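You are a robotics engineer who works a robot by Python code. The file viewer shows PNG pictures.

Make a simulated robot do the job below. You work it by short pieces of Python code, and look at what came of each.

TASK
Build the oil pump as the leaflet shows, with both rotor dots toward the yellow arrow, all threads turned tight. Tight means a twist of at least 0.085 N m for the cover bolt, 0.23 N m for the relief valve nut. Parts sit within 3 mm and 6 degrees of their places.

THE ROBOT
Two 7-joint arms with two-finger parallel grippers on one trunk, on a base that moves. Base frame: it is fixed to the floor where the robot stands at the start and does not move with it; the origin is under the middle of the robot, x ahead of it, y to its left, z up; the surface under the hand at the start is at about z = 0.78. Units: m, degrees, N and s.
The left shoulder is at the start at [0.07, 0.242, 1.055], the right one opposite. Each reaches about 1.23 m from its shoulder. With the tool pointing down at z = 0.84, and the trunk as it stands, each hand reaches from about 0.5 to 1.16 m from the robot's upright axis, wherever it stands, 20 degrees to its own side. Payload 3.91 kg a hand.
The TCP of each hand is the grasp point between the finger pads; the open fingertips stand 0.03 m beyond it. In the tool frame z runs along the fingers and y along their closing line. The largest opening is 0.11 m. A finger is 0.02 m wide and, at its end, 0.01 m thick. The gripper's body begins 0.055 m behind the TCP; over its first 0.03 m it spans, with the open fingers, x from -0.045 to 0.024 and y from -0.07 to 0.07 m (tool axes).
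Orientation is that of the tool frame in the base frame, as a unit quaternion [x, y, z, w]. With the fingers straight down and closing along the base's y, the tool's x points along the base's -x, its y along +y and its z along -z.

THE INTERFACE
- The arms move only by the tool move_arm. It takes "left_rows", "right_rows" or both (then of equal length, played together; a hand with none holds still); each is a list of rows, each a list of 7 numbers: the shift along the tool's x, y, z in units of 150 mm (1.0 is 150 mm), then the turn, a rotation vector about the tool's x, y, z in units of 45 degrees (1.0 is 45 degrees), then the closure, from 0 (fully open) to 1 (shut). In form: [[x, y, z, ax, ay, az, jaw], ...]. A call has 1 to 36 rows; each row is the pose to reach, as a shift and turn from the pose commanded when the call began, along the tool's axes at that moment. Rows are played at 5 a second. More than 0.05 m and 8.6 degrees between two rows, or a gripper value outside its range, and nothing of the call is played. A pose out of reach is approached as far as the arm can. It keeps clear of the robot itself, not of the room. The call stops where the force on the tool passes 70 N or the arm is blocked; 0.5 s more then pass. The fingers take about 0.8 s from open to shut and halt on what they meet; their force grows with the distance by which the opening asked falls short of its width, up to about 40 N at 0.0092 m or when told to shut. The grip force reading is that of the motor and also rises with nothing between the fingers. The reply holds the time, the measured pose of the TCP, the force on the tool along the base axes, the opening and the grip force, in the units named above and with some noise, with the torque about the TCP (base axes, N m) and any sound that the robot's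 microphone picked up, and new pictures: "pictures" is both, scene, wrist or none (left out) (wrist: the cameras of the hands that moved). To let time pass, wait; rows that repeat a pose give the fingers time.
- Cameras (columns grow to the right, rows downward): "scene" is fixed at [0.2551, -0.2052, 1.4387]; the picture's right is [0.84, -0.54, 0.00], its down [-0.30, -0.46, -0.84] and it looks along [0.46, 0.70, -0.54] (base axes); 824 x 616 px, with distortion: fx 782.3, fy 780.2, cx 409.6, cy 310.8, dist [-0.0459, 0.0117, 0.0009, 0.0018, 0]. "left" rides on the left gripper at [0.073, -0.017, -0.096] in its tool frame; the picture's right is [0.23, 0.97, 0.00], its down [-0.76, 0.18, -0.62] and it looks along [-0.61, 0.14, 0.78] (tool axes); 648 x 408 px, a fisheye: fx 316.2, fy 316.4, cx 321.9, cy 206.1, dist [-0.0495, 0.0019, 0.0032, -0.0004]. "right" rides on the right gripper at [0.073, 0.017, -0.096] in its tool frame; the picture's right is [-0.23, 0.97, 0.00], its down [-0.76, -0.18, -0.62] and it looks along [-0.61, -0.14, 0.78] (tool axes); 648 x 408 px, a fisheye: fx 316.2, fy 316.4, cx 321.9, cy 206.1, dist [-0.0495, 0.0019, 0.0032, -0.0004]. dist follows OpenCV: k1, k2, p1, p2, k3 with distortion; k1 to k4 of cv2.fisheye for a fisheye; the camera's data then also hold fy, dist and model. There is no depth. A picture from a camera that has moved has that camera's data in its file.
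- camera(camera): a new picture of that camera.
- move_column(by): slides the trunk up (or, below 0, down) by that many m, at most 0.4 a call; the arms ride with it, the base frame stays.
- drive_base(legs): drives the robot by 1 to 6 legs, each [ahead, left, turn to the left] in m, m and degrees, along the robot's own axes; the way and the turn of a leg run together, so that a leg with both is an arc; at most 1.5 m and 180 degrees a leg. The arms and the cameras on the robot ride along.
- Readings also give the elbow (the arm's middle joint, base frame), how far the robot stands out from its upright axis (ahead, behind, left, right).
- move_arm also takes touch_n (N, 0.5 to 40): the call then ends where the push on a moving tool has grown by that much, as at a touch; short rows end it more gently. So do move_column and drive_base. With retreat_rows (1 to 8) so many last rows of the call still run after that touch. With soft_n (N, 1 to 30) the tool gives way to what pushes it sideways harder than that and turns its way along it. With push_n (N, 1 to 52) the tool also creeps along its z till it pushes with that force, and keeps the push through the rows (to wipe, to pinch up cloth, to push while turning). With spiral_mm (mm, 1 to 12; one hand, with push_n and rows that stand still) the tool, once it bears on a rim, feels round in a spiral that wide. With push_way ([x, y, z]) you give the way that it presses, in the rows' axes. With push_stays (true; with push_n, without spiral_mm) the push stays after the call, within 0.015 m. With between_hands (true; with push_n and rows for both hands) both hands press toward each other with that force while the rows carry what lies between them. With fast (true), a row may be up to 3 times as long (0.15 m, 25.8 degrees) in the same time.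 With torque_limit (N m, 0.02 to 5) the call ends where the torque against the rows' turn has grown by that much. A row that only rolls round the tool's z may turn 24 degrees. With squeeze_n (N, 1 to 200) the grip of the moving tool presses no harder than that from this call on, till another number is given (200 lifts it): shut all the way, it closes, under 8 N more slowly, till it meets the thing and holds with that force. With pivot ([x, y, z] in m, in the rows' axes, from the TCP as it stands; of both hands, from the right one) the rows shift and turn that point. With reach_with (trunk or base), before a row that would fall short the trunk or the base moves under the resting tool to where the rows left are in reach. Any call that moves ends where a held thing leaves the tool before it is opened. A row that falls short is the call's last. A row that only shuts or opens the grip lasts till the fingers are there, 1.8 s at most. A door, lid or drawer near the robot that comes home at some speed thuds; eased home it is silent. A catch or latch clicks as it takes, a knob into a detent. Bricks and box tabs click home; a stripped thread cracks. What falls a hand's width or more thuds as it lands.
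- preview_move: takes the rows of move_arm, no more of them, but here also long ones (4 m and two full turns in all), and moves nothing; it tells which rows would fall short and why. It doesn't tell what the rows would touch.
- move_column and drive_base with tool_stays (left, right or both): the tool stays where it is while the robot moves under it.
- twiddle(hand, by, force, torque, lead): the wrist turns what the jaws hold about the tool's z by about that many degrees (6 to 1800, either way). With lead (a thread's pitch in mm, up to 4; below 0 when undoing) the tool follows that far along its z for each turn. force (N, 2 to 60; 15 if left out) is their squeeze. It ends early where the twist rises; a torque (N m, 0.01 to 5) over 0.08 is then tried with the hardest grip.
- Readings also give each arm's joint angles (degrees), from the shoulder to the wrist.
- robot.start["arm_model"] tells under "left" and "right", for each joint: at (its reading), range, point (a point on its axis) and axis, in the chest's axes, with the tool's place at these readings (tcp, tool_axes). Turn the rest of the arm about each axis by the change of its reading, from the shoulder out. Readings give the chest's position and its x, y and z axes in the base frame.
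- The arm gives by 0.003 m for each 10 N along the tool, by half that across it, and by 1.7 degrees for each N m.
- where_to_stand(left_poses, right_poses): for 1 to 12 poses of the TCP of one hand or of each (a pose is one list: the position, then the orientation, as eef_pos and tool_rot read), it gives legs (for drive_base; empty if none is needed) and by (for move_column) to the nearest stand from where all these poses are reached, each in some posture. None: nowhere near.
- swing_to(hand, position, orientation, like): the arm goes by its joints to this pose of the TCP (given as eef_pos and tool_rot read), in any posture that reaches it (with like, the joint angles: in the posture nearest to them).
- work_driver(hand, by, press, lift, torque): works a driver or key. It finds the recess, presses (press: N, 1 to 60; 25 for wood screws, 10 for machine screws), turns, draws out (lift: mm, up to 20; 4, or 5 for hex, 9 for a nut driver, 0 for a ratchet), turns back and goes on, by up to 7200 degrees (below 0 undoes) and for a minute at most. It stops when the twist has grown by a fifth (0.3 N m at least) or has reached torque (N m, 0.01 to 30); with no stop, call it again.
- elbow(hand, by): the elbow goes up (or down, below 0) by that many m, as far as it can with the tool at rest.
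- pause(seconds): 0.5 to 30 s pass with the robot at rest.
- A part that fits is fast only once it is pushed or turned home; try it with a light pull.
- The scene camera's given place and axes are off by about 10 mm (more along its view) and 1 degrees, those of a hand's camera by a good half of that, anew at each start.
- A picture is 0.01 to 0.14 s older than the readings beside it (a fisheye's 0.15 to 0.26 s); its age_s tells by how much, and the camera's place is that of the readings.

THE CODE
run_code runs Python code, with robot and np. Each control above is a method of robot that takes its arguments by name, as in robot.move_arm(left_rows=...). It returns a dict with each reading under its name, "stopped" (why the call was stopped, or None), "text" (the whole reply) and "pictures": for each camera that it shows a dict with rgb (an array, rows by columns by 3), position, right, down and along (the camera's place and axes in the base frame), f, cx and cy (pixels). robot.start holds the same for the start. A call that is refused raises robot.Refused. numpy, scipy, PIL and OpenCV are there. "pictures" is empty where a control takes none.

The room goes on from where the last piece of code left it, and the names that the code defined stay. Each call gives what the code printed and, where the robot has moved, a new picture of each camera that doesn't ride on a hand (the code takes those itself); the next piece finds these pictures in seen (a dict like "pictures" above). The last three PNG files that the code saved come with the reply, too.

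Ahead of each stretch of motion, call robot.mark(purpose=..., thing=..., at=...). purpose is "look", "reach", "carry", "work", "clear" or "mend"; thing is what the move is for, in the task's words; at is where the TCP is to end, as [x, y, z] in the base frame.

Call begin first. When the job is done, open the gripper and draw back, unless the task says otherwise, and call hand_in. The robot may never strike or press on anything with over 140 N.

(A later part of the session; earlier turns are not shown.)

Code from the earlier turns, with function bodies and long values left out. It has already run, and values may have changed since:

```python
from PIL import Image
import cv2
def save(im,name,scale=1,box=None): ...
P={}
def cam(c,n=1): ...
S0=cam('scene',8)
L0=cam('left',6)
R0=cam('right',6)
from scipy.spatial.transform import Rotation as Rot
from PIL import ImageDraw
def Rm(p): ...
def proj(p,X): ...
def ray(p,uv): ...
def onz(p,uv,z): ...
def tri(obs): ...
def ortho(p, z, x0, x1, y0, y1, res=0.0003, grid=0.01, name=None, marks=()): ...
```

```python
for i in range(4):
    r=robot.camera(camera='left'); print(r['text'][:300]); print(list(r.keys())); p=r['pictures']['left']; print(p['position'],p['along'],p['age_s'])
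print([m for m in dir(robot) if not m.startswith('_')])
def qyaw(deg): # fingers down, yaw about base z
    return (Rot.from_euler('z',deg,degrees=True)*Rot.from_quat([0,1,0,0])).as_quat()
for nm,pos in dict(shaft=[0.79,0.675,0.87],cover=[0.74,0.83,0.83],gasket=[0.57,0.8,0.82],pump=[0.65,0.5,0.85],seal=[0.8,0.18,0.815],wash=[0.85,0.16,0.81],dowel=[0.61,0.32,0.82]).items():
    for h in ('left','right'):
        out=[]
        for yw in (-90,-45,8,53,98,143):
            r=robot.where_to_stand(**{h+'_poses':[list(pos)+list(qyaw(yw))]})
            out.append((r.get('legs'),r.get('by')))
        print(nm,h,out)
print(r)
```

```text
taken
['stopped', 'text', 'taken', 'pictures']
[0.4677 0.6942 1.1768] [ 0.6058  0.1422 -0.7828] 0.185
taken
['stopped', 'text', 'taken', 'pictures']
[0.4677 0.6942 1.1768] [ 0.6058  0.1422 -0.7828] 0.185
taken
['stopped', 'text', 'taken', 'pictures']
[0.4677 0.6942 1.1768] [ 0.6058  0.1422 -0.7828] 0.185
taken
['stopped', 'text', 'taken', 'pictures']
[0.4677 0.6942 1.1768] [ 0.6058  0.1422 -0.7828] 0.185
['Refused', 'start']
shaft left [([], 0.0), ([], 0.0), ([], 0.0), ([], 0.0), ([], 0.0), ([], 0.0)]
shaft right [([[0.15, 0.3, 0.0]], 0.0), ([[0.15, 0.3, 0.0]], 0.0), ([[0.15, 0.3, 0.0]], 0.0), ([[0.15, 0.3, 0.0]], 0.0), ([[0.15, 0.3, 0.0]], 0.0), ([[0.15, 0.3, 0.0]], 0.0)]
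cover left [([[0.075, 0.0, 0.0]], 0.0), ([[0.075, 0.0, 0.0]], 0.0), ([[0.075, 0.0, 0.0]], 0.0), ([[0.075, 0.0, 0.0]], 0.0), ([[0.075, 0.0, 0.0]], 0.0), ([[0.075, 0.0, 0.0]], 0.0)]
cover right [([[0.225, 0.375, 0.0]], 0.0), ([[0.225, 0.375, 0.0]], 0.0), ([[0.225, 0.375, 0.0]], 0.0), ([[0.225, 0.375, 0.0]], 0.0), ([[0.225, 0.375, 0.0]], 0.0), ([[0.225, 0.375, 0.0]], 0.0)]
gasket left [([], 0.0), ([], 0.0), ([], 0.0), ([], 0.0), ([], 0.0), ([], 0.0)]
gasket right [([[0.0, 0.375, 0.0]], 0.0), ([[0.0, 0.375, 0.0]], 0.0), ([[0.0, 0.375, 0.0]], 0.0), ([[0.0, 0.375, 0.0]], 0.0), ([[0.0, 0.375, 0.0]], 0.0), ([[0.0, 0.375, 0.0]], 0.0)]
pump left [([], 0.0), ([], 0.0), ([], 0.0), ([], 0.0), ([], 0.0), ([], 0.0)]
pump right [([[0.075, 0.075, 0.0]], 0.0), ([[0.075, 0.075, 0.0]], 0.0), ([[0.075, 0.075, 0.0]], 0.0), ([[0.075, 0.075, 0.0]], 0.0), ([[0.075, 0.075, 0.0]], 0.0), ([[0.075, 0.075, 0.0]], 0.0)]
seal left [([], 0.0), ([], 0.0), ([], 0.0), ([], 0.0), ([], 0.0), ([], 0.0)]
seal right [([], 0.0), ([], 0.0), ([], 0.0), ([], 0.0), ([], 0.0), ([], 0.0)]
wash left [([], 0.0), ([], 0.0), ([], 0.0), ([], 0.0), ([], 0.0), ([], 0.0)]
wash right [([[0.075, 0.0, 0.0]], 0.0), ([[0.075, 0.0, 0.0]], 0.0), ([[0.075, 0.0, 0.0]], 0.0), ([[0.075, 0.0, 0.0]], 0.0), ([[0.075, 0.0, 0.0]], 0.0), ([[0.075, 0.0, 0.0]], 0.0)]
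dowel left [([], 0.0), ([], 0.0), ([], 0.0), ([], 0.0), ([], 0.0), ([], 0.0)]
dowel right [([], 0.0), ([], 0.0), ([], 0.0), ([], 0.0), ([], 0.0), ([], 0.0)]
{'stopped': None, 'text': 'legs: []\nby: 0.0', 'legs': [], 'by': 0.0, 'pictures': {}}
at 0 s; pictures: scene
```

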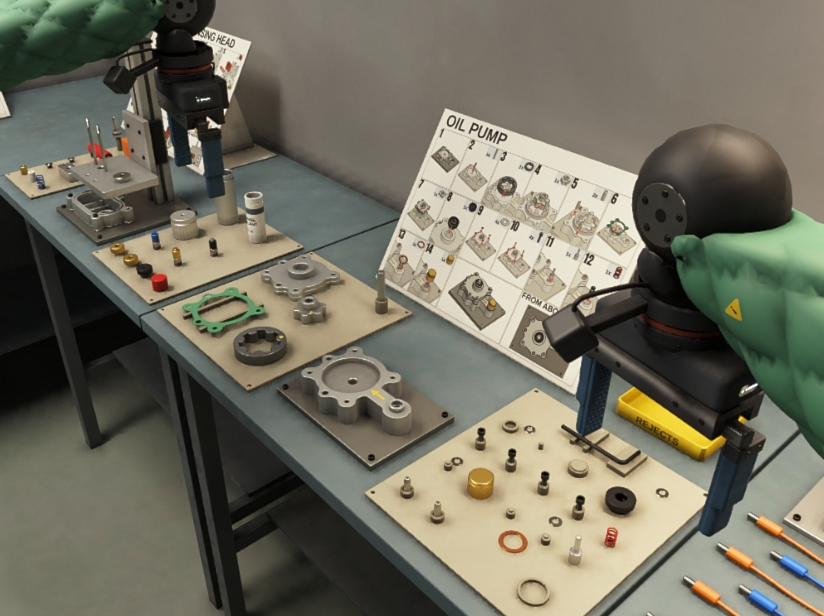

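```python
import pickle,time
ST={'last':robot.start}
VIEWS={'S0':S0,'L0':L0,'R0':R0}
for k,h in (('L0','left'),('R0','right')):
    VIEWS[k]['hand']=h; VIEWS[k]['tcp']=np.array(robot.start[h+'_eef_pos']); VIEWS[k]['quat']=np.array(robot.start[h+'_tool_rot'])
def upd(r,show=True,hand=None):
    if 'left_eef_pos' in r: ST['last']=r
    if show:
        hs=[hand] if hand else ['left','right']
        for h in hs:
            R=Rot.from_quat(r[h+'_tool_rot']); e=(R*Rot.from_quat([0,1,0,0]).inv()).as_euler('xyz',degrees=True)
            print(h,'t=%.1f'%r['clock'],r[h+'_eef_pos'],'rpy',np.round(e,2),'F',r[h+'_ft_force'],'T',r[h+'_ft_torque'],'gap',r[h+'_finger_gap'],'gf',r[h+'_finger_force'],'J',r[h+'_joint angles'],'stop:',r['stopped'])
        ex=[l for l in r['text'].split('\n') if not any(l.startswith(k) for k in ('left_','right_','clock','trunk travel','robot x','stands out','chest '))]
        if ex: print('   ',ex)
    return r
def snap(h,name,n=4):
    p=cam(h,n); r=ST['last']
    if h!='scene':
        p['hand']=h; p['tcp']=np.array(r[h+'_eef_pos']); p['quat']=np.array(r[h+'_tool_rot']); p['gap']=r[h+'_finger_gap']
    VIEWS[name]=p; return p
robot.mark(purpose='reach',thing='pump shaft',at=[0.5415,0.7105,1.0809])
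r=upd(robot.drive_base(legs=[[0.02,0.2,0]],tool_stays='left'))
print(r['text'])
L1=snap('left','L1'); R1=snap('right','R1'); 
for k in ('L0','L1','R0','R1'):
    p=VIEWS[k]; R=Rot.from_quat(p['quat']); print(k,p['position'],R.inv().apply(p['position']-p['tcp']),R.inv().apply(p['along']),R.inv().apply(p['right']))
a=robot.camera(camera='left')['pictures']['left']['rgb'].astype(int); b=robot.camera(camera='left')['pictures']['left']['rgb'].astype(int); print('noise',(a-b).std())
save(L1,'l.png',2); save(R1,'r.png',2)
```

```text
left t=4.7 [0.5438, 0.7067, 1.0807] rpy [-0.    0.23 -0.23] F [0.4, -0.2, 0.4] T [0.0, -0.01, -0.01] gap 0.11 gf 0.1 J [8.4, 106.7, 8.9, 123.3, 113.3, -94.7, 34.5] stop: None
right t=4.7 [0.66, 0.2447, 1.0633] rpy [-0.11  0.11 -0.23] F [0.0, -0.7, 0.2] T [0.0, 0.01, -0.02] gap 0.1099 gf 0.1 J [86.7, 21.0, -63.0, 109.5, -84.3, 115.2, -91.0] stop: None
clock: 4.7
left_eef_pos: [0.5438, 0.7067, 1.0807]
left_tool_rot: [0.002, 1.0, 0.0, -0.002]
left_ft_force: [0.4, -0.2, 0.4]
left_ft_torque: [0.0, -0.01, -0.01]
left_finger_gap: 0.11
left_finger_force: 0.1
left_joint angles: [8.4, 106.7, 8.9, 123.3, 113.3, -94.7, 34.5]
left_elbow: [0.1068, 0.9578, 1.2187]
right_eef_pos: [0.66, 0.2447, 1.0633]
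right_tool_rot: [0.002, 1.0, -0.001, -0.001]
right_ft_force: [0.0, -0.7, 0.2]
right_ft_torque: [0.0, 0.01, -0.02]
right_finger_gap: 0.1099
right_finger_force: 0.1
right_joint angles: [86.7, 21.0, -63.0, 109.5, -84.3, 115.2, -91.0]
right_elbow: [0.6057, -0.2073, 1.0404]
trunk travel left (down, up): [-0.5, 0.44]
robot x, y, heading: [0.0194, 0.1995, 0.1]
stands out: [0.699, 0.27, 0.858, 0.489]
chest position: [0.0288, 0.2034, 1.0537]
chest axes: [[1.0, -0.0033, -0.0077], [0.0033, 1.0, -0.0033], [0.0077, 0.0033, 1.0]]
L0 [0.4677 0.6942 1.1768] [ 0.07402442 -0.01653535 -0.0956865 ] [-0.60765013  0.14411418  0.78101392] [ 0.22705539  0.97385078 -0.00303845]
L1 [0.4712 0.6916 1.1766] [ 0.07292204 -0.01539104 -0.09560896] [-0.6075739   0.14062515  0.78167485] [0.22818958 0.97359502 0.00210498]
R0 [0.5672 0.0641 1.1589] [ 0.0722  0.0153 -0.096 ] [-0.6069 -0.1431  0.7819] [-0.2266  0.974   0.0023]
R1 [0.5884 0.2598 1.1596] [ 0.07185193  0.01462061 -0.09618627] [-0.6066395  -0.14151225  0.78227587] [-2.27308756e-01  9.73819212e-01 -1.05227969e-04]
noise 4.873275744252903
at 5 s; pictures: scene, l.png, r.png
```

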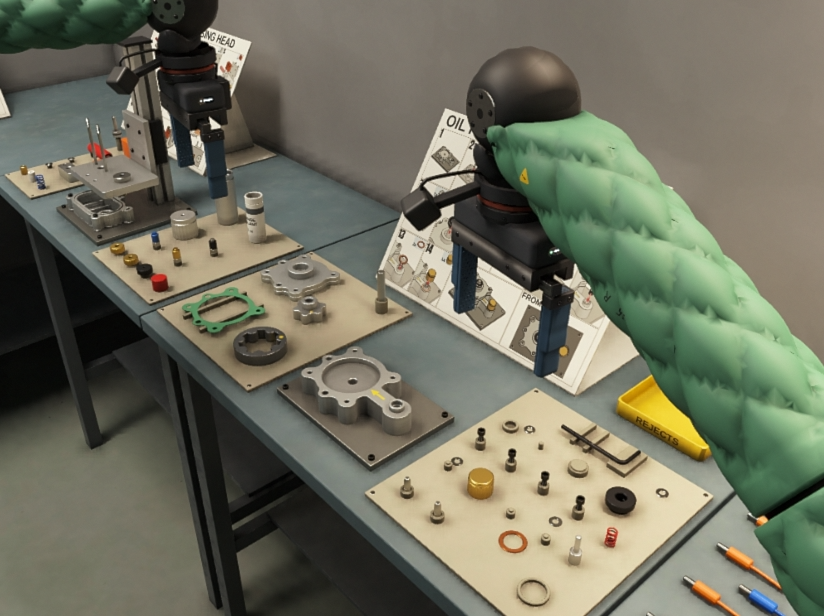

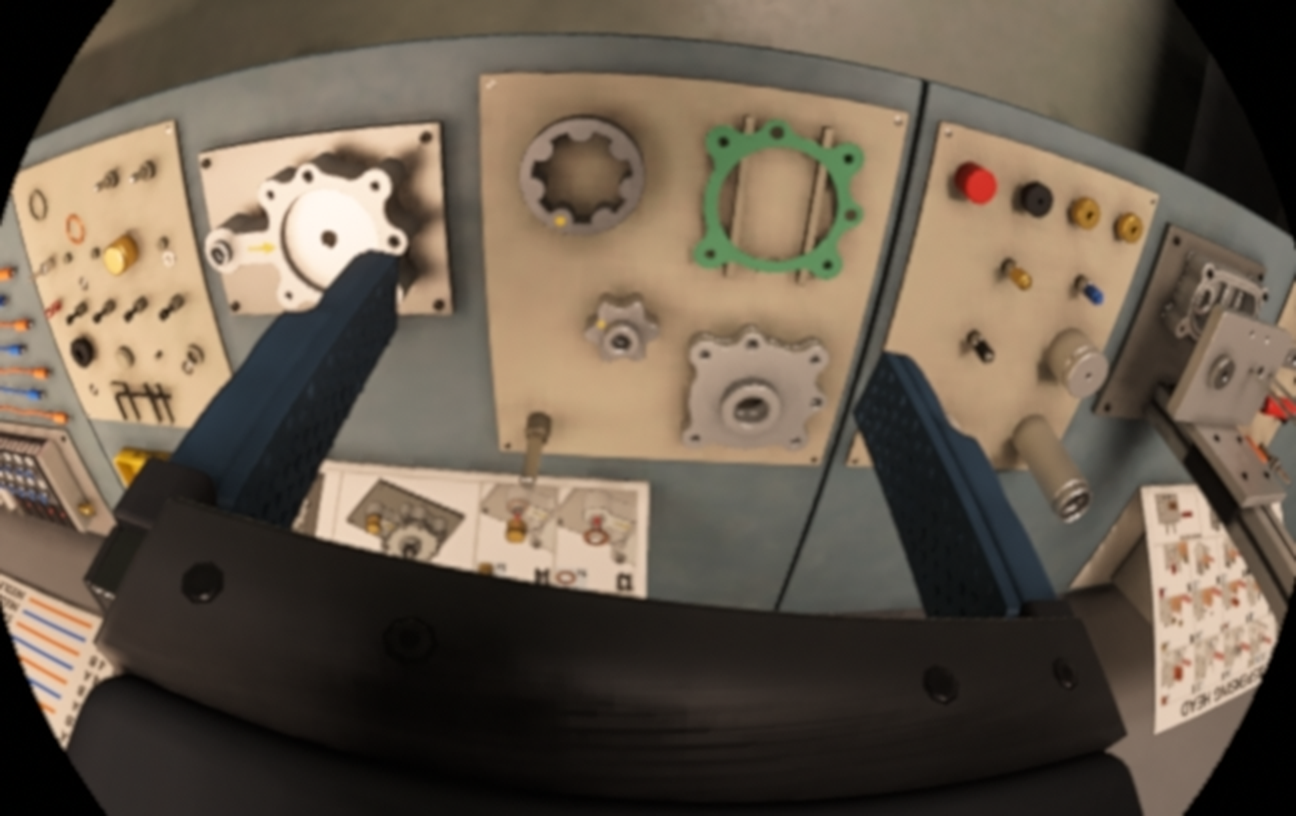

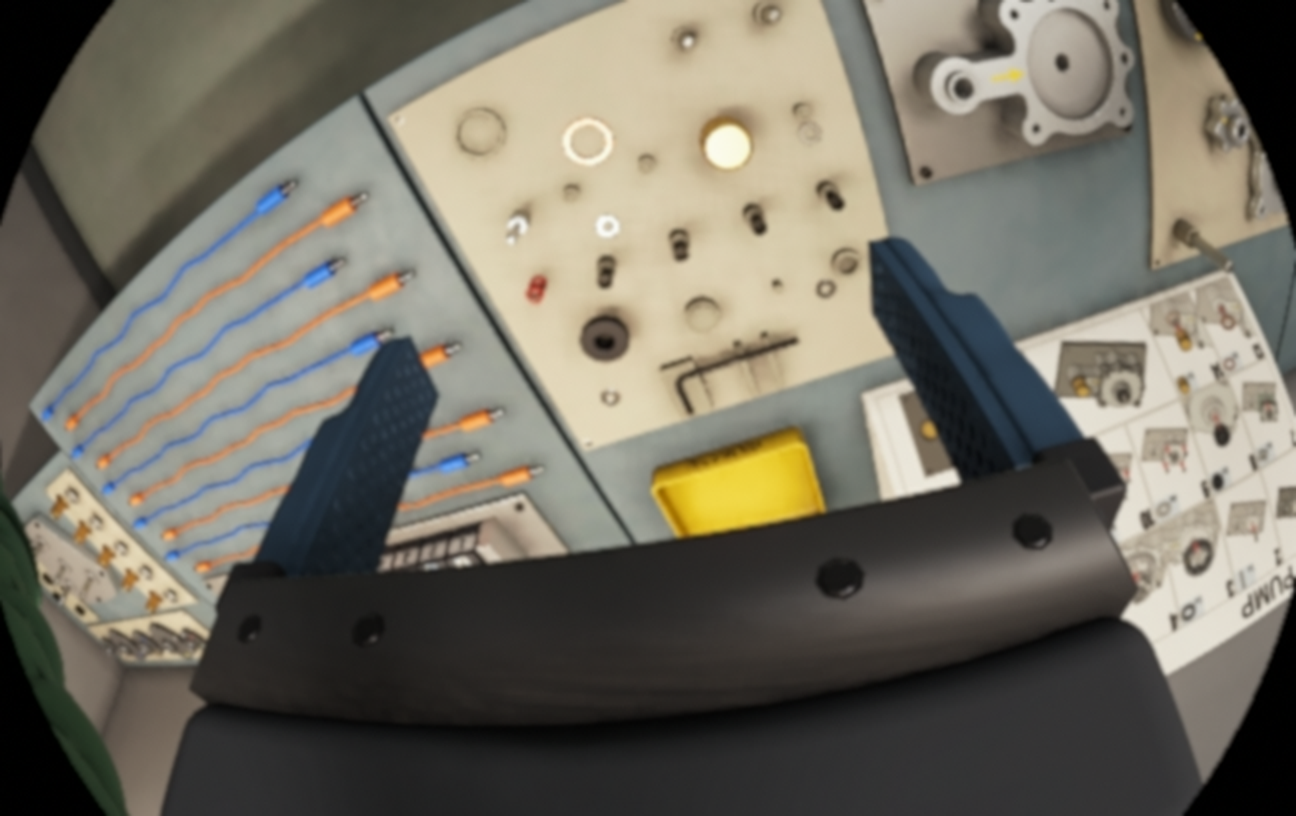

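```python
from scipy.spatial.transform import Slerp
DOWN=Rot.from_quat([0,1,0,0])
def RY(yaw): return Rot.from_euler('z',yaw,degrees=True)*DOWN
def yaw_of(R): return (R*DOWN.inv()).as_euler('xyz',degrees=True)[2]
def mount(h):
    s=1 if h=='left' else -1
    a=np.radians(13.15); t=np.radians(38.55)
    right=np.array([s*np.sin(a),np.cos(a),0]); along=np.array([-np.cos(a)*np.sin(t),s*np.sin(a)*np.sin(t),np.cos(t)])
    return np.array([0.0728,-s*0.0168,-0.096]),np.array([right,np.cross(along,right),along]).T
MOUNT={h:mount(h) for h in ('left','right')}
def tool_from_cam(p,h):
    t,M=MOUNT[h]; R=Rm(p)@M.T
    return p['position']-R@t,Rot.from_matrix(R)
MLOG={'left':[],'right':[]}
def pose(h):
    p=robot.camera(camera=h)['pictures'][h]
    r=ST['last']; R=Rot.from_quat(r[h+'_tool_rot'])
    key=r['clock']
    if not MLOG[h] or MLOG[h][-1][0]!=key:
        MLOG[h].append((key,R.inv().apply(p['position']-np.array(r[h+'_eef_pos'])),R.inv().as_matrix()@Rm(p)))
    return tool_from_cam(p,h)
JAW={'left':0.0,'right':0.0}
def g2c(gap): return float(np.clip(1-gap/0.11,0,1))
def mkrows(h,wps,v=0.2,w=38.,start=None,blend=0.03,tail=0,nmin=2):
    # wps: list of (pos,Rot or yaw or None,closure or None)
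    p0,R0=start if start is not None else pose(h)
    Ps=[np.array(p0)];Rs=[R0];Js=[JAW[h]]
    for wp in wps:
        Ps.append(np.array(wp[0],float) if wp[0] is not None else Ps[-1])
        r=wp[1] if len(wp)>1 else None
        Rs.append(Rs[-1] if r is None else (r if isinstance(r,Rot) else RY(r)))
        Js.append(Js[-1] if len(wp)<3 or wp[2] is None else wp[2])
    seg=[max(np.linalg.norm(Ps[i+1]-Ps[i])/v,np.degrees((Rs[i].inv()*Rs[i+1]).magnitude())/w,1e-3) for i in range(len(wps))]
    T=np.r_[0,np.cumsum(seg)]; sl=Slerp(T,Rot.concatenate(Rs)); Ps=np.array(Ps)
    def lin(t): return np.array([np.interp(t,T,Ps[:,k]) for k in range(3)])
    def pos(t):
        for i in range(1,len(T)-1):
            la=np.linalg.norm(Ps[i]-Ps[i-1]); lb=np.linalg.norm(Ps[i+1]-Ps[i])
            if la<1e-6 or lb<1e-6: continue
            d=min(blend,0.45*la,0.45*lb); ta=d/la*seg[i-1]; tb=d/lb*seg[i]
            if T[i]-ta<t<T[i]+tb:
                u=0.5*(t-T[i]+ta)/ta if t<T[i] else 0.5+0.5*(t-T[i])/tb
                return (1-u)**2*lin(T[i]-ta)+2*u*(1-u)*Ps[i]+u*u*lin(T[i]+tb)
        return lin(t)
    n=max(nmin,int(np.ceil(T[-1]/0.2+1.6)))
    while True:
        wt=np.array([min(1,(i+0.6)/2.2,(n-i-0.6)/2.2) for i in range(n)]); ts=np.minimum(np.cumsum(wt)/wt.sum()*T[-1],T[-1])
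        rows=[];ok=True;pp=Ps[0];rp=R0
        for t in ts:
            p=pos(t);R=sl(t)
            if np.linalg.norm(p-pp)>0.048 or np.degrees((rp.inv()*R).magnitude())>8.4: ok=False
            pp,rp=p,R
            rows.append(list(R0.inv().apply(p-Ps[0])/0.15)+list(np.degrees((R0.inv()*R).as_rotvec())/45)+[float(np.interp(t,T,Js))])
        if ok: break
        n+=1
    rows+= [rows[-1]]*tail
    return [[float(x) for x in r] for r in rows]
def go(h,wps,v=0.2,w=38.,blend=0.03,tail=0,nmin=2,show=True,start=None,**kw):
    rows=mkrows(h,wps,v,w,start,blend,tail,nmin)
    assert len(rows)<=36,len(rows)
    r=robot.move_arm(**{h+'_rows':rows},**kw); JAW[h]=rows[-1][6]
    upd(r,show,h)
    p,R=pose(h)
    if show: print('   true',np.round(p,4),np.round((R*DOWN.inv()).as_euler('xyz',degrees=True),2),'rows',len(rows))
    return r
print(pose('left'),pose('right'))
robot.mark(purpose='reach',thing='pump shaft',at=[0.67,0.665,0.985])
go('left',[([0.67,0.665,0.985],12,g2c(0.08))])
L2=snap('left','L2',6)
save(L2,'l.png',2.5)
```

```text
(array([0.54377075, 0.70797185, 1.08035277]), Rotation.from_matrix(array([[-0.99999013,  0.00331221, -0.00296016],
                            [ 0.00331797,  0.99999261, -0.00194248],
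                            [ 0.0029537 , -0.00195229, -0.99999373]]))) (array([0.66091573, 0.24254859, 1.063465  ]), Rotation.from_matrix(array([[-0.99999027,  0.0037684 , -0.00229426],
                            [ 0.00377263,  0.99999119, -0.00184279],
                            [ 0.00228729, -0.00185142, -0.99999567]])))
left t=7.6 [0.6636, 0.6656, 0.9881] rpy [-0.13 -0.1  11.93] F [0.1, -0.1, -0.8] T [0.01, -0.01, -0.02] gap 0.0799 gf 0.0 J [-21.2, 121.0, 19.0, 115.6, 114.0, -73.2, 45.1] stop: None
    ["left joints allow a turn about the tool's z of: [220.0, -140.0]"]
   true [0.6642 0.6667 0.9876] [-0.05 -0.15 11.78] rows 6
at 8 s; pictures: scene, l.png
```

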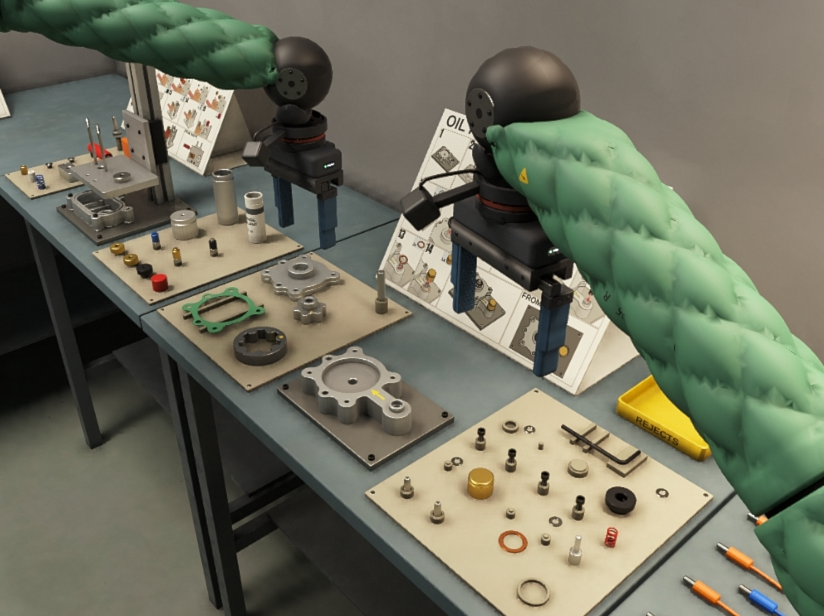

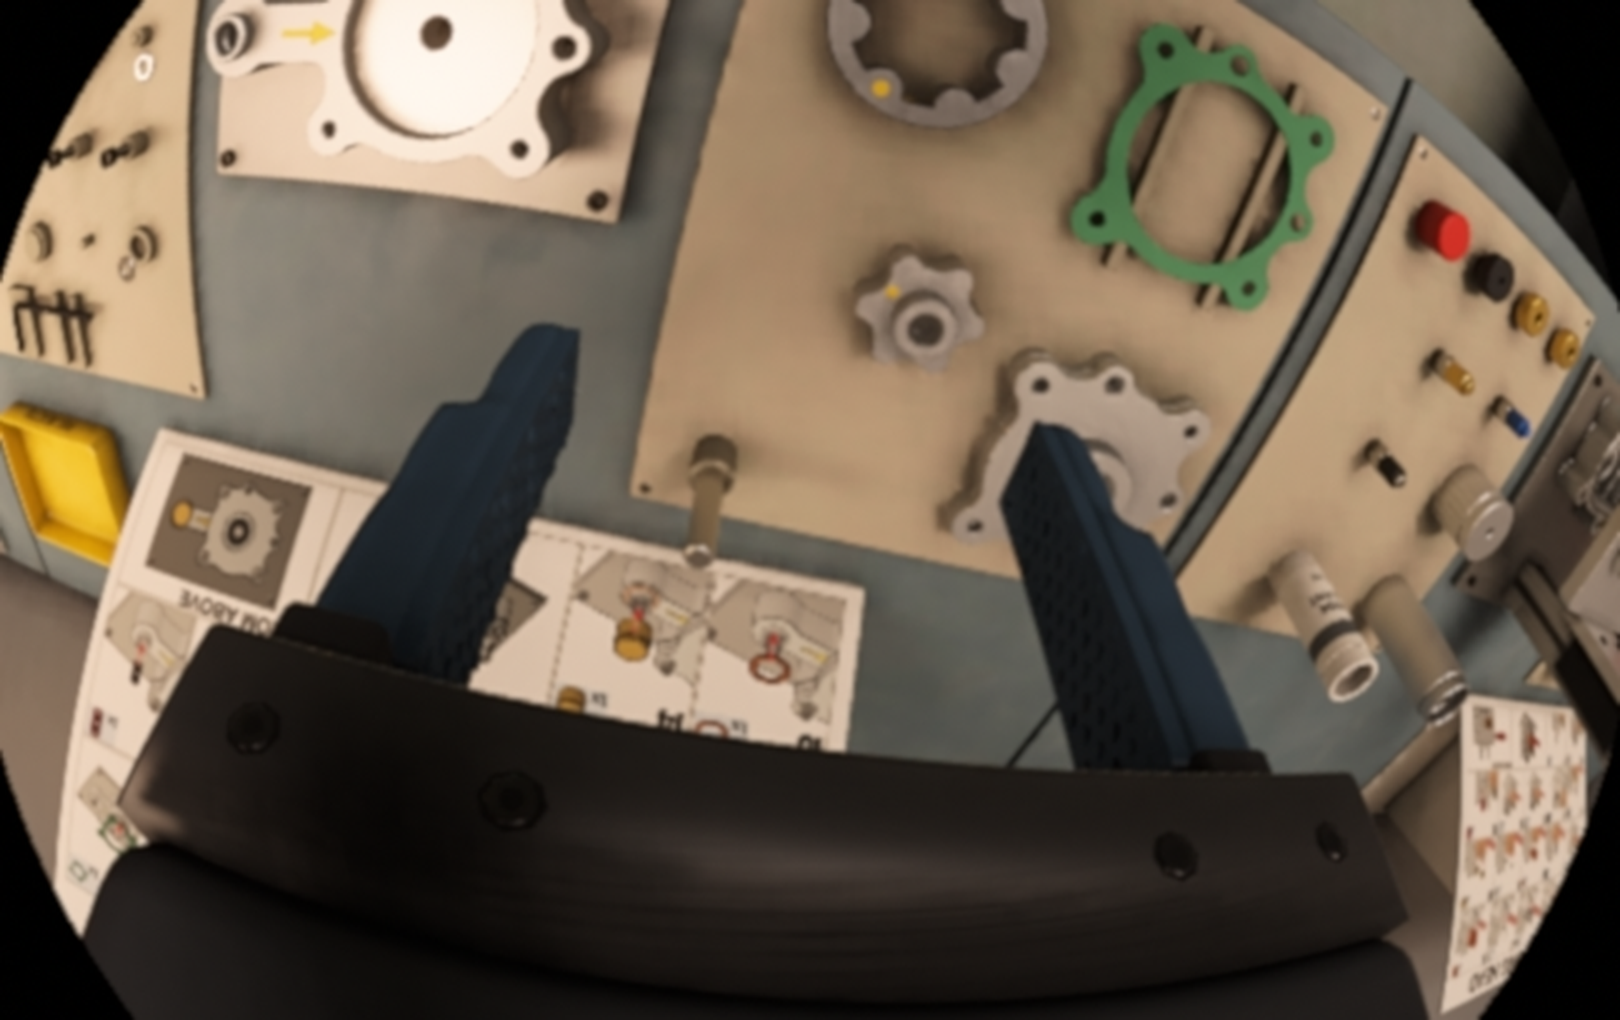

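```python
print(pose('left')[0], tool_from_cam(L2,'left')[0])
r=robot.camera(camera='left'); print(r['text'], r['taken'] if not isinstance(r['taken'],dict) else r['taken'].keys())
print(ST['last']['text'])
L2b=snap('left','L2b',8); print(L2b['position'],L2['position'])
S1=snap('scene','S1',10)
def zoom(p,box,scale,name=None,pts=(),step=10):
    I=Image.fromarray(p['rgb']).crop(box); I=I.resize((int(I.width*scale),int(I.height*scale)),Image.BICUBIC); D=ImageDraw.Draw(I)
    if step:
        for u in range(-(-box[0]//step)*step,box[2],step):
            c=(u-box[0]+.5)*scale; D.line([(c,0),(c,6)],fill=(255,0,0)); D.text((c-8,7),str(u),fill=(255,0,0))
        for v in range(-(-box[1]//step)*step,box[3],step):
            c=(v-box[1]+.5)*scale; D.line([(0,c),(6,c)],fill=(255,0,0)); D.text((8,c-5),str(v),fill=(255,0,0))
    for q in np.asarray(pts,float).reshape(-1,2):
        x=(q[0]-box[0]+.5)*scale;y=(q[1]-box[1]+.5)*scale; D.ellipse([x-1.2,y-1.2,x+1.2,y+1.2],fill=(255,0,255))
    if name: I.save(name)
    return I
zoom(L2b,(240,80,420,240),7,'a.png')
zoom(S1,(280,250,420,330),10,'b.png');
```

```text
[0.66419605 0.66667325 0.98757207] [0.66419605 0.66667325 0.98757207]
taken 
clock: 7.6
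left_eef_pos: [0.6636, 0.6656, 0.9881]
left_tool_rot: [-0.104, 0.995, -0.001, 0.001]
left_ft_force: [0.1, -0.1, -0.8]
left_ft_torque: [0.01, -0.01, -0.02]
left_finger_gap: 0.0799
left_finger_force: 0.0
left_joint angles: [-21.2, 121.0, 19.0, 115.6, 114.0, -73.2, 45.1]
left_elbow: [0.229, 0.8965, 1.3118]
right_eef_pos: [0.6602, 0.2454, 1.063]
right_tool_rot: [0.002, 1.0, -0.001, -0.001]
right_ft_force: [0.4, -0.4, 0.2]
right_ft_torque: [-0.01, -0.01, 0.05]
right_finger_gap: 0.1099
right_finger_force: 0.1
right_joint angles: [86.8, 21.0, -63.0, 109.6, -84.3, 115.2, -90.9]
right_elbow: [0.6058, -0.207, 1.0442]
left joints allow a turn about the tool's z of: [220.0, -140.0]
trunk travel left (down, up): [-0.5, 0.44]
robot x, y, heading: [0.0194, 0.1993, 0.1]
stands out: [0.704, 0.27, 0.804, 0.489]
chest position: [0.031, 0.2018, 1.0551]
chest axes: [[1.0, -0.0034, -0.0085], [0.0033, 1.0, -0.0032], [0.0085, 0.0032, 1.0]]
[0.5961 0.6354 1.0834] [0.5961 0.6354 1.0834]
at 8 s; pictures: a.png, b.png
```

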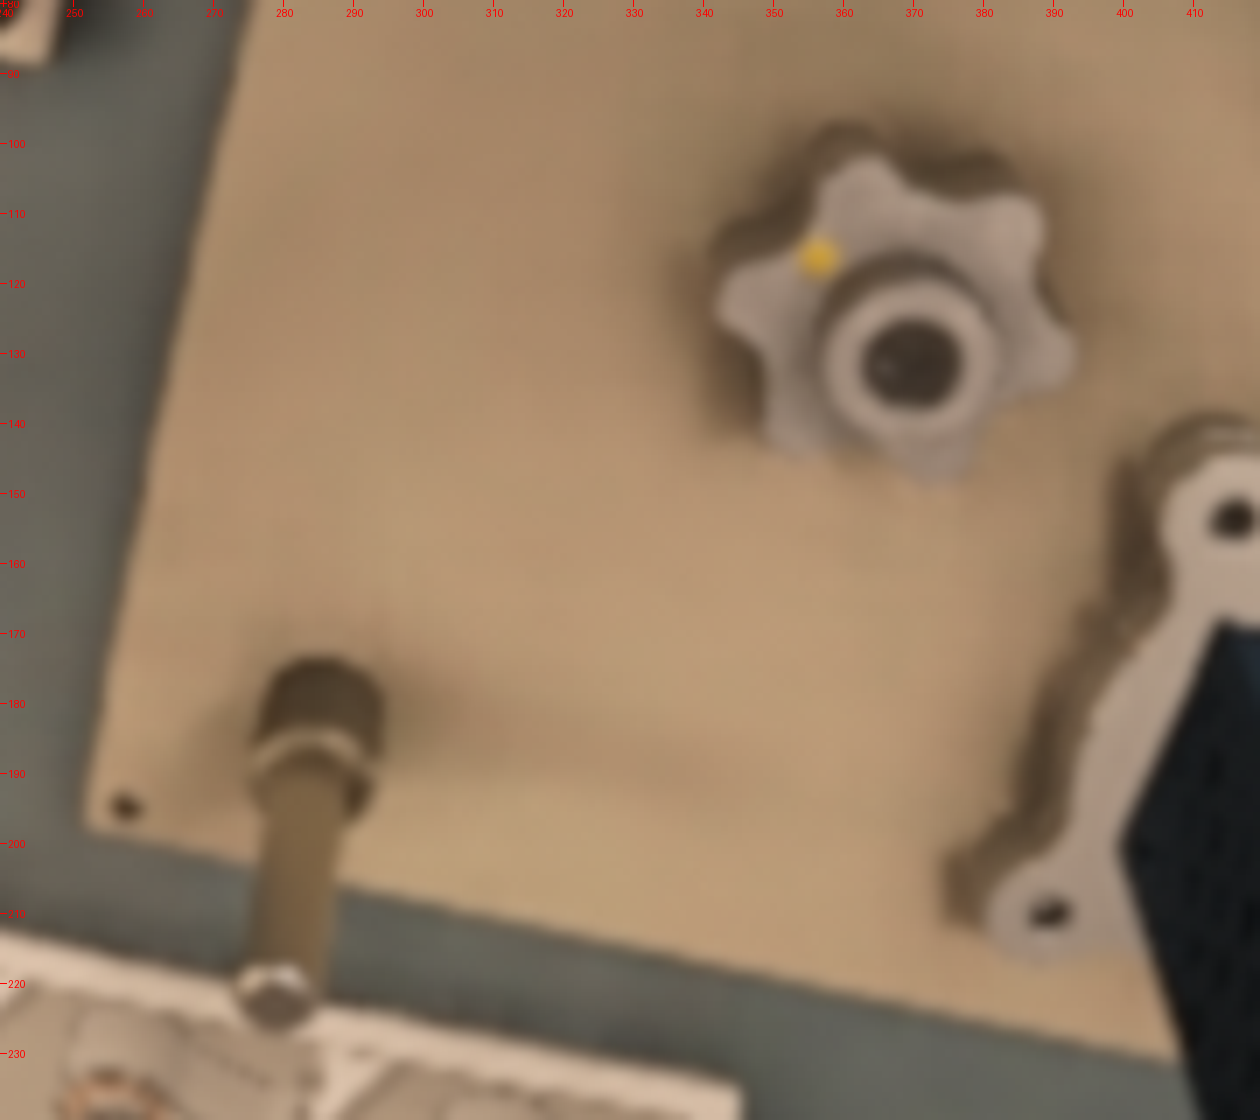

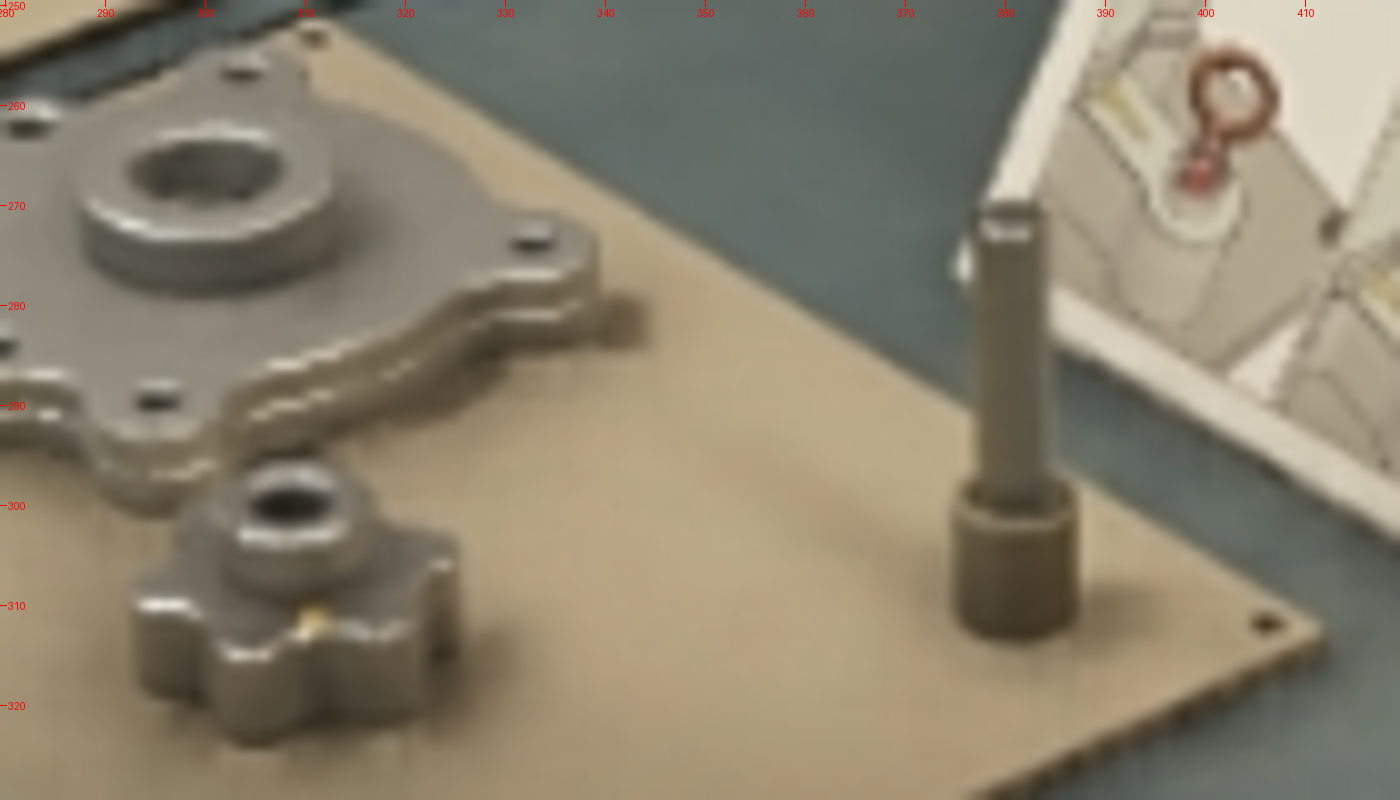

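```python
from scipy import ndimage as ndi
CORR={'scene':np.zeros(6),'left':np.zeros(6),'right':np.zeros(6)}
VC={}  # per-view small corrections
def cor(p,c=None,vc=None):
    if isinstance(p,str):
        if vc is None: vc=VC.get(p)
        p=VIEWS[p]
    if c is None: c=CORR[p.get('hand','scene')]
    R=Rm(p); q=dict(p); q['position']=p['position']+R@c[:3]; R2=R@Rot.from_rotvec(c[3:]).as_matrix()
    if vc is not None:
        q['position']=q['position']+vc[:3]; R2=Rot.from_rotvec(vc[3:]).as_matrix()@R2
    q['right'],q['down'],q['along']=R2.T
    return q
def patch(p,X,R,res=0.0001):
    n=int(R/res); g=np.arange(-n,n+1)*res
    A,B=np.meshgrid(X[0]-g,X[1]-g,indexing='ij')
    uv=proj(p,np.stack([A,B,np.full_like(A,X[2])],-1)).astype(np.float32)
    H,W=p['rgb'].shape[:2]
    ok=uv[...,0].min()>=0 and uv[...,1].min()>=0 and uv[...,0].max()<=W-1 and uv[...,1].max()<=H-1
    return cv2.remap(p['rgb'].astype(np.float32),uv[...,0],uv[...,1],cv2.INTER_CUBIC),A,B,ok
def fmap(a,kind):
    r,g,b=a[...,0],a[...,1],a[...,2]
    if kind=='dark': return -(r+g+b)/3
    if kind=='bright': return (r+g+b)/3
    if kind=='yellow': return (r+g)/2-b
    if kind=='nogreen': return (r-g)/(r+g+b+20)*255
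    if kind=='green': return (g-r)/(r+g+b+20)*255
    if kind=='red': return (r-g)
def blob(p,X,rad,kind,search=1.0):
    X=np.array(X,float)
    for it in range(3):
        R=rad*(1.9+(search if it==0 else 0))
        a,A,B,ok=patch(p,X,R,rad/20)
        if not ok: return None
        f=fmap(a,kind); d=np.hypot(A-X[0],B-X[1])
        if it==0:
            s=ndi.gaussian_filter(f,12)-ndi.gaussian_filter(f,30); s[d>rad*search+1e-9]=-1e9
            i=np.unravel_index(s.argmax(),s.shape); X[:2]=A[i],B[i]; continue
        bg=np.median(f[(d>1.4*rad)&(d<1.9*rad)]); pk=np.percentile(f[d<rad],85)
        if pk-bg<8: return None
        w=np.clip((f-bg)/(pk-bg)-0.3,0,0.4)*(d<1.7*rad)
        X[:2]=(w*A).sum()/w.sum(),(w*B).sum()/w.sum()
    return proj(p,X)
def u2(x,y,s=2): return np.array([(x+.5)/s-.5,(y+.5)/s-.5])
F={}  # name: [X, rad, kind]
def addf(n,view,uv,z,rad,kind): F[n]=[onz(cor(view),uv,z),rad,kind]
for n,(x,y) in dict(Pa=(206,162),Pb=(427,137),Pc=(439,305),Pd=(236,307)).items(): addf(n,'L1',u2(x,y),0.792,0.0045,'dark')
addf('SH','L1',u2(329,238),0.82,0.006,'dark')
for n,(x,y) in dict(H1=(270,194),D1=(308,176),H2=(375,186),D2=(395,241),H4=(288,295)).items(): addf(n,'L1',u2(x,y),0.828,0.003,'dark')
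addf('H3','L2b',u2(520,149,2.5),0.828,0.003,'dark')
addf('do','L1',u2(560,221),0.803,0.003,'yellow'); addf('di','L1',u2(601,324),0.803,0.003,'yellow')
for n,(x,y) in dict(G1=(724,142),Gd1=(777,131),G2=(849,159),Gd2=(852,214),G3=(828,265),G4=(711,254)).items(): addf(n,'L1',u2(x,y),0.792,0.0037,'nogreen')
for n,(x,y) in dict(C1=(705,354),Cd1=(752,343),C2=(818,358),Cd2=(817,402),C3=(797,442),C4=(692,438)).items(): addf(n,'L1',u2(x,y),0.805,0.003,'dark')
addf('T3','L1',u2(508,445),0.785,0.003,'dark')
# manual picks: scene (5x crop from 150,235) and right
def sc(x,y): return np.array([150+(x+.5)/5-.5,235+(y+.5)/5-.5])
OBS={}
for n,q in dict(Pb=(679,757),Pa=(1107,1110),Pd=(1474,897),SH=(1013,733),H1=(983,832),D1=(875,790),H2=(798,687),D2=(893,618),H3=(1023,579),H4=(1213,713),do=(656,510),di=(806,386),G1=(323,467),Gd1=(240,432),G2=(192,358),Gd2=(289,307),G3=(408,278),G4=(542,378),C1=(729,276),Cd1=(642,247),C2=(586,184),Cd2=(663,137),C3=(770,111),C4=(917,196),T3=(1284,386)).items():
    p=cor('S1'); uv=blob(p,onz(p,sc(*q),F[n][0][2]),F[n][1],F[n][2],0.5)
    if uv is not None: OBS['S1',n]=uv
for n,q in dict(Pd=(926,172),SH=(1062,62),H1=(1014,14),H4=(1036,128),H3=(1124,112),D2=(1125,59)).items():
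    p=cor('R1'); uv=blob(p,onz(p,u2(*q),F[n][0][2]),F[n][1],F[n][2],0.7)
    if uv is not None: OBS['R1',n]=uv
def auto(view,names=None,search=1.5,skip=()):
    p=cor(view)
    for n in (names or F):
        if n in skip: continue
        uv=blob(p,F[n][0],F[n][1],F[n][2],search)
        if uv is not None: OBS[view,n]=uv
        else: OBS.pop((view,n),None)
auto('L0',skip=['H3']); auto('L1',skip=['H3']); auto('L2b',search=2,skip=['Pa','Pb','H1','D1','H2'])
def showobs(view,name,scale=2.5,box=None):
    p=VIEWS[view]; H,W=p['rgb'].shape[:2]; box=box or (0,0,W,H)
    I=zoom(p,box,scale,None,[uv for (v,n),uv in OBS.items() if v==view],step=50); D=ImageDraw.Draw(I)
    for (v,n),uv in OBS.items():
        if v==view: D.text(((uv[0]-box[0])*scale+6,(uv[1]-box[1])*scale),n,fill=(0,255,255))
    I.save(name)
showobs('L2b','a.png'); showobs('L1','b.png'); showobs('S1','c.png',4,(150,235,470,480))
```

```text
at 8 s; pictures: a.png, b.png, c.png
```

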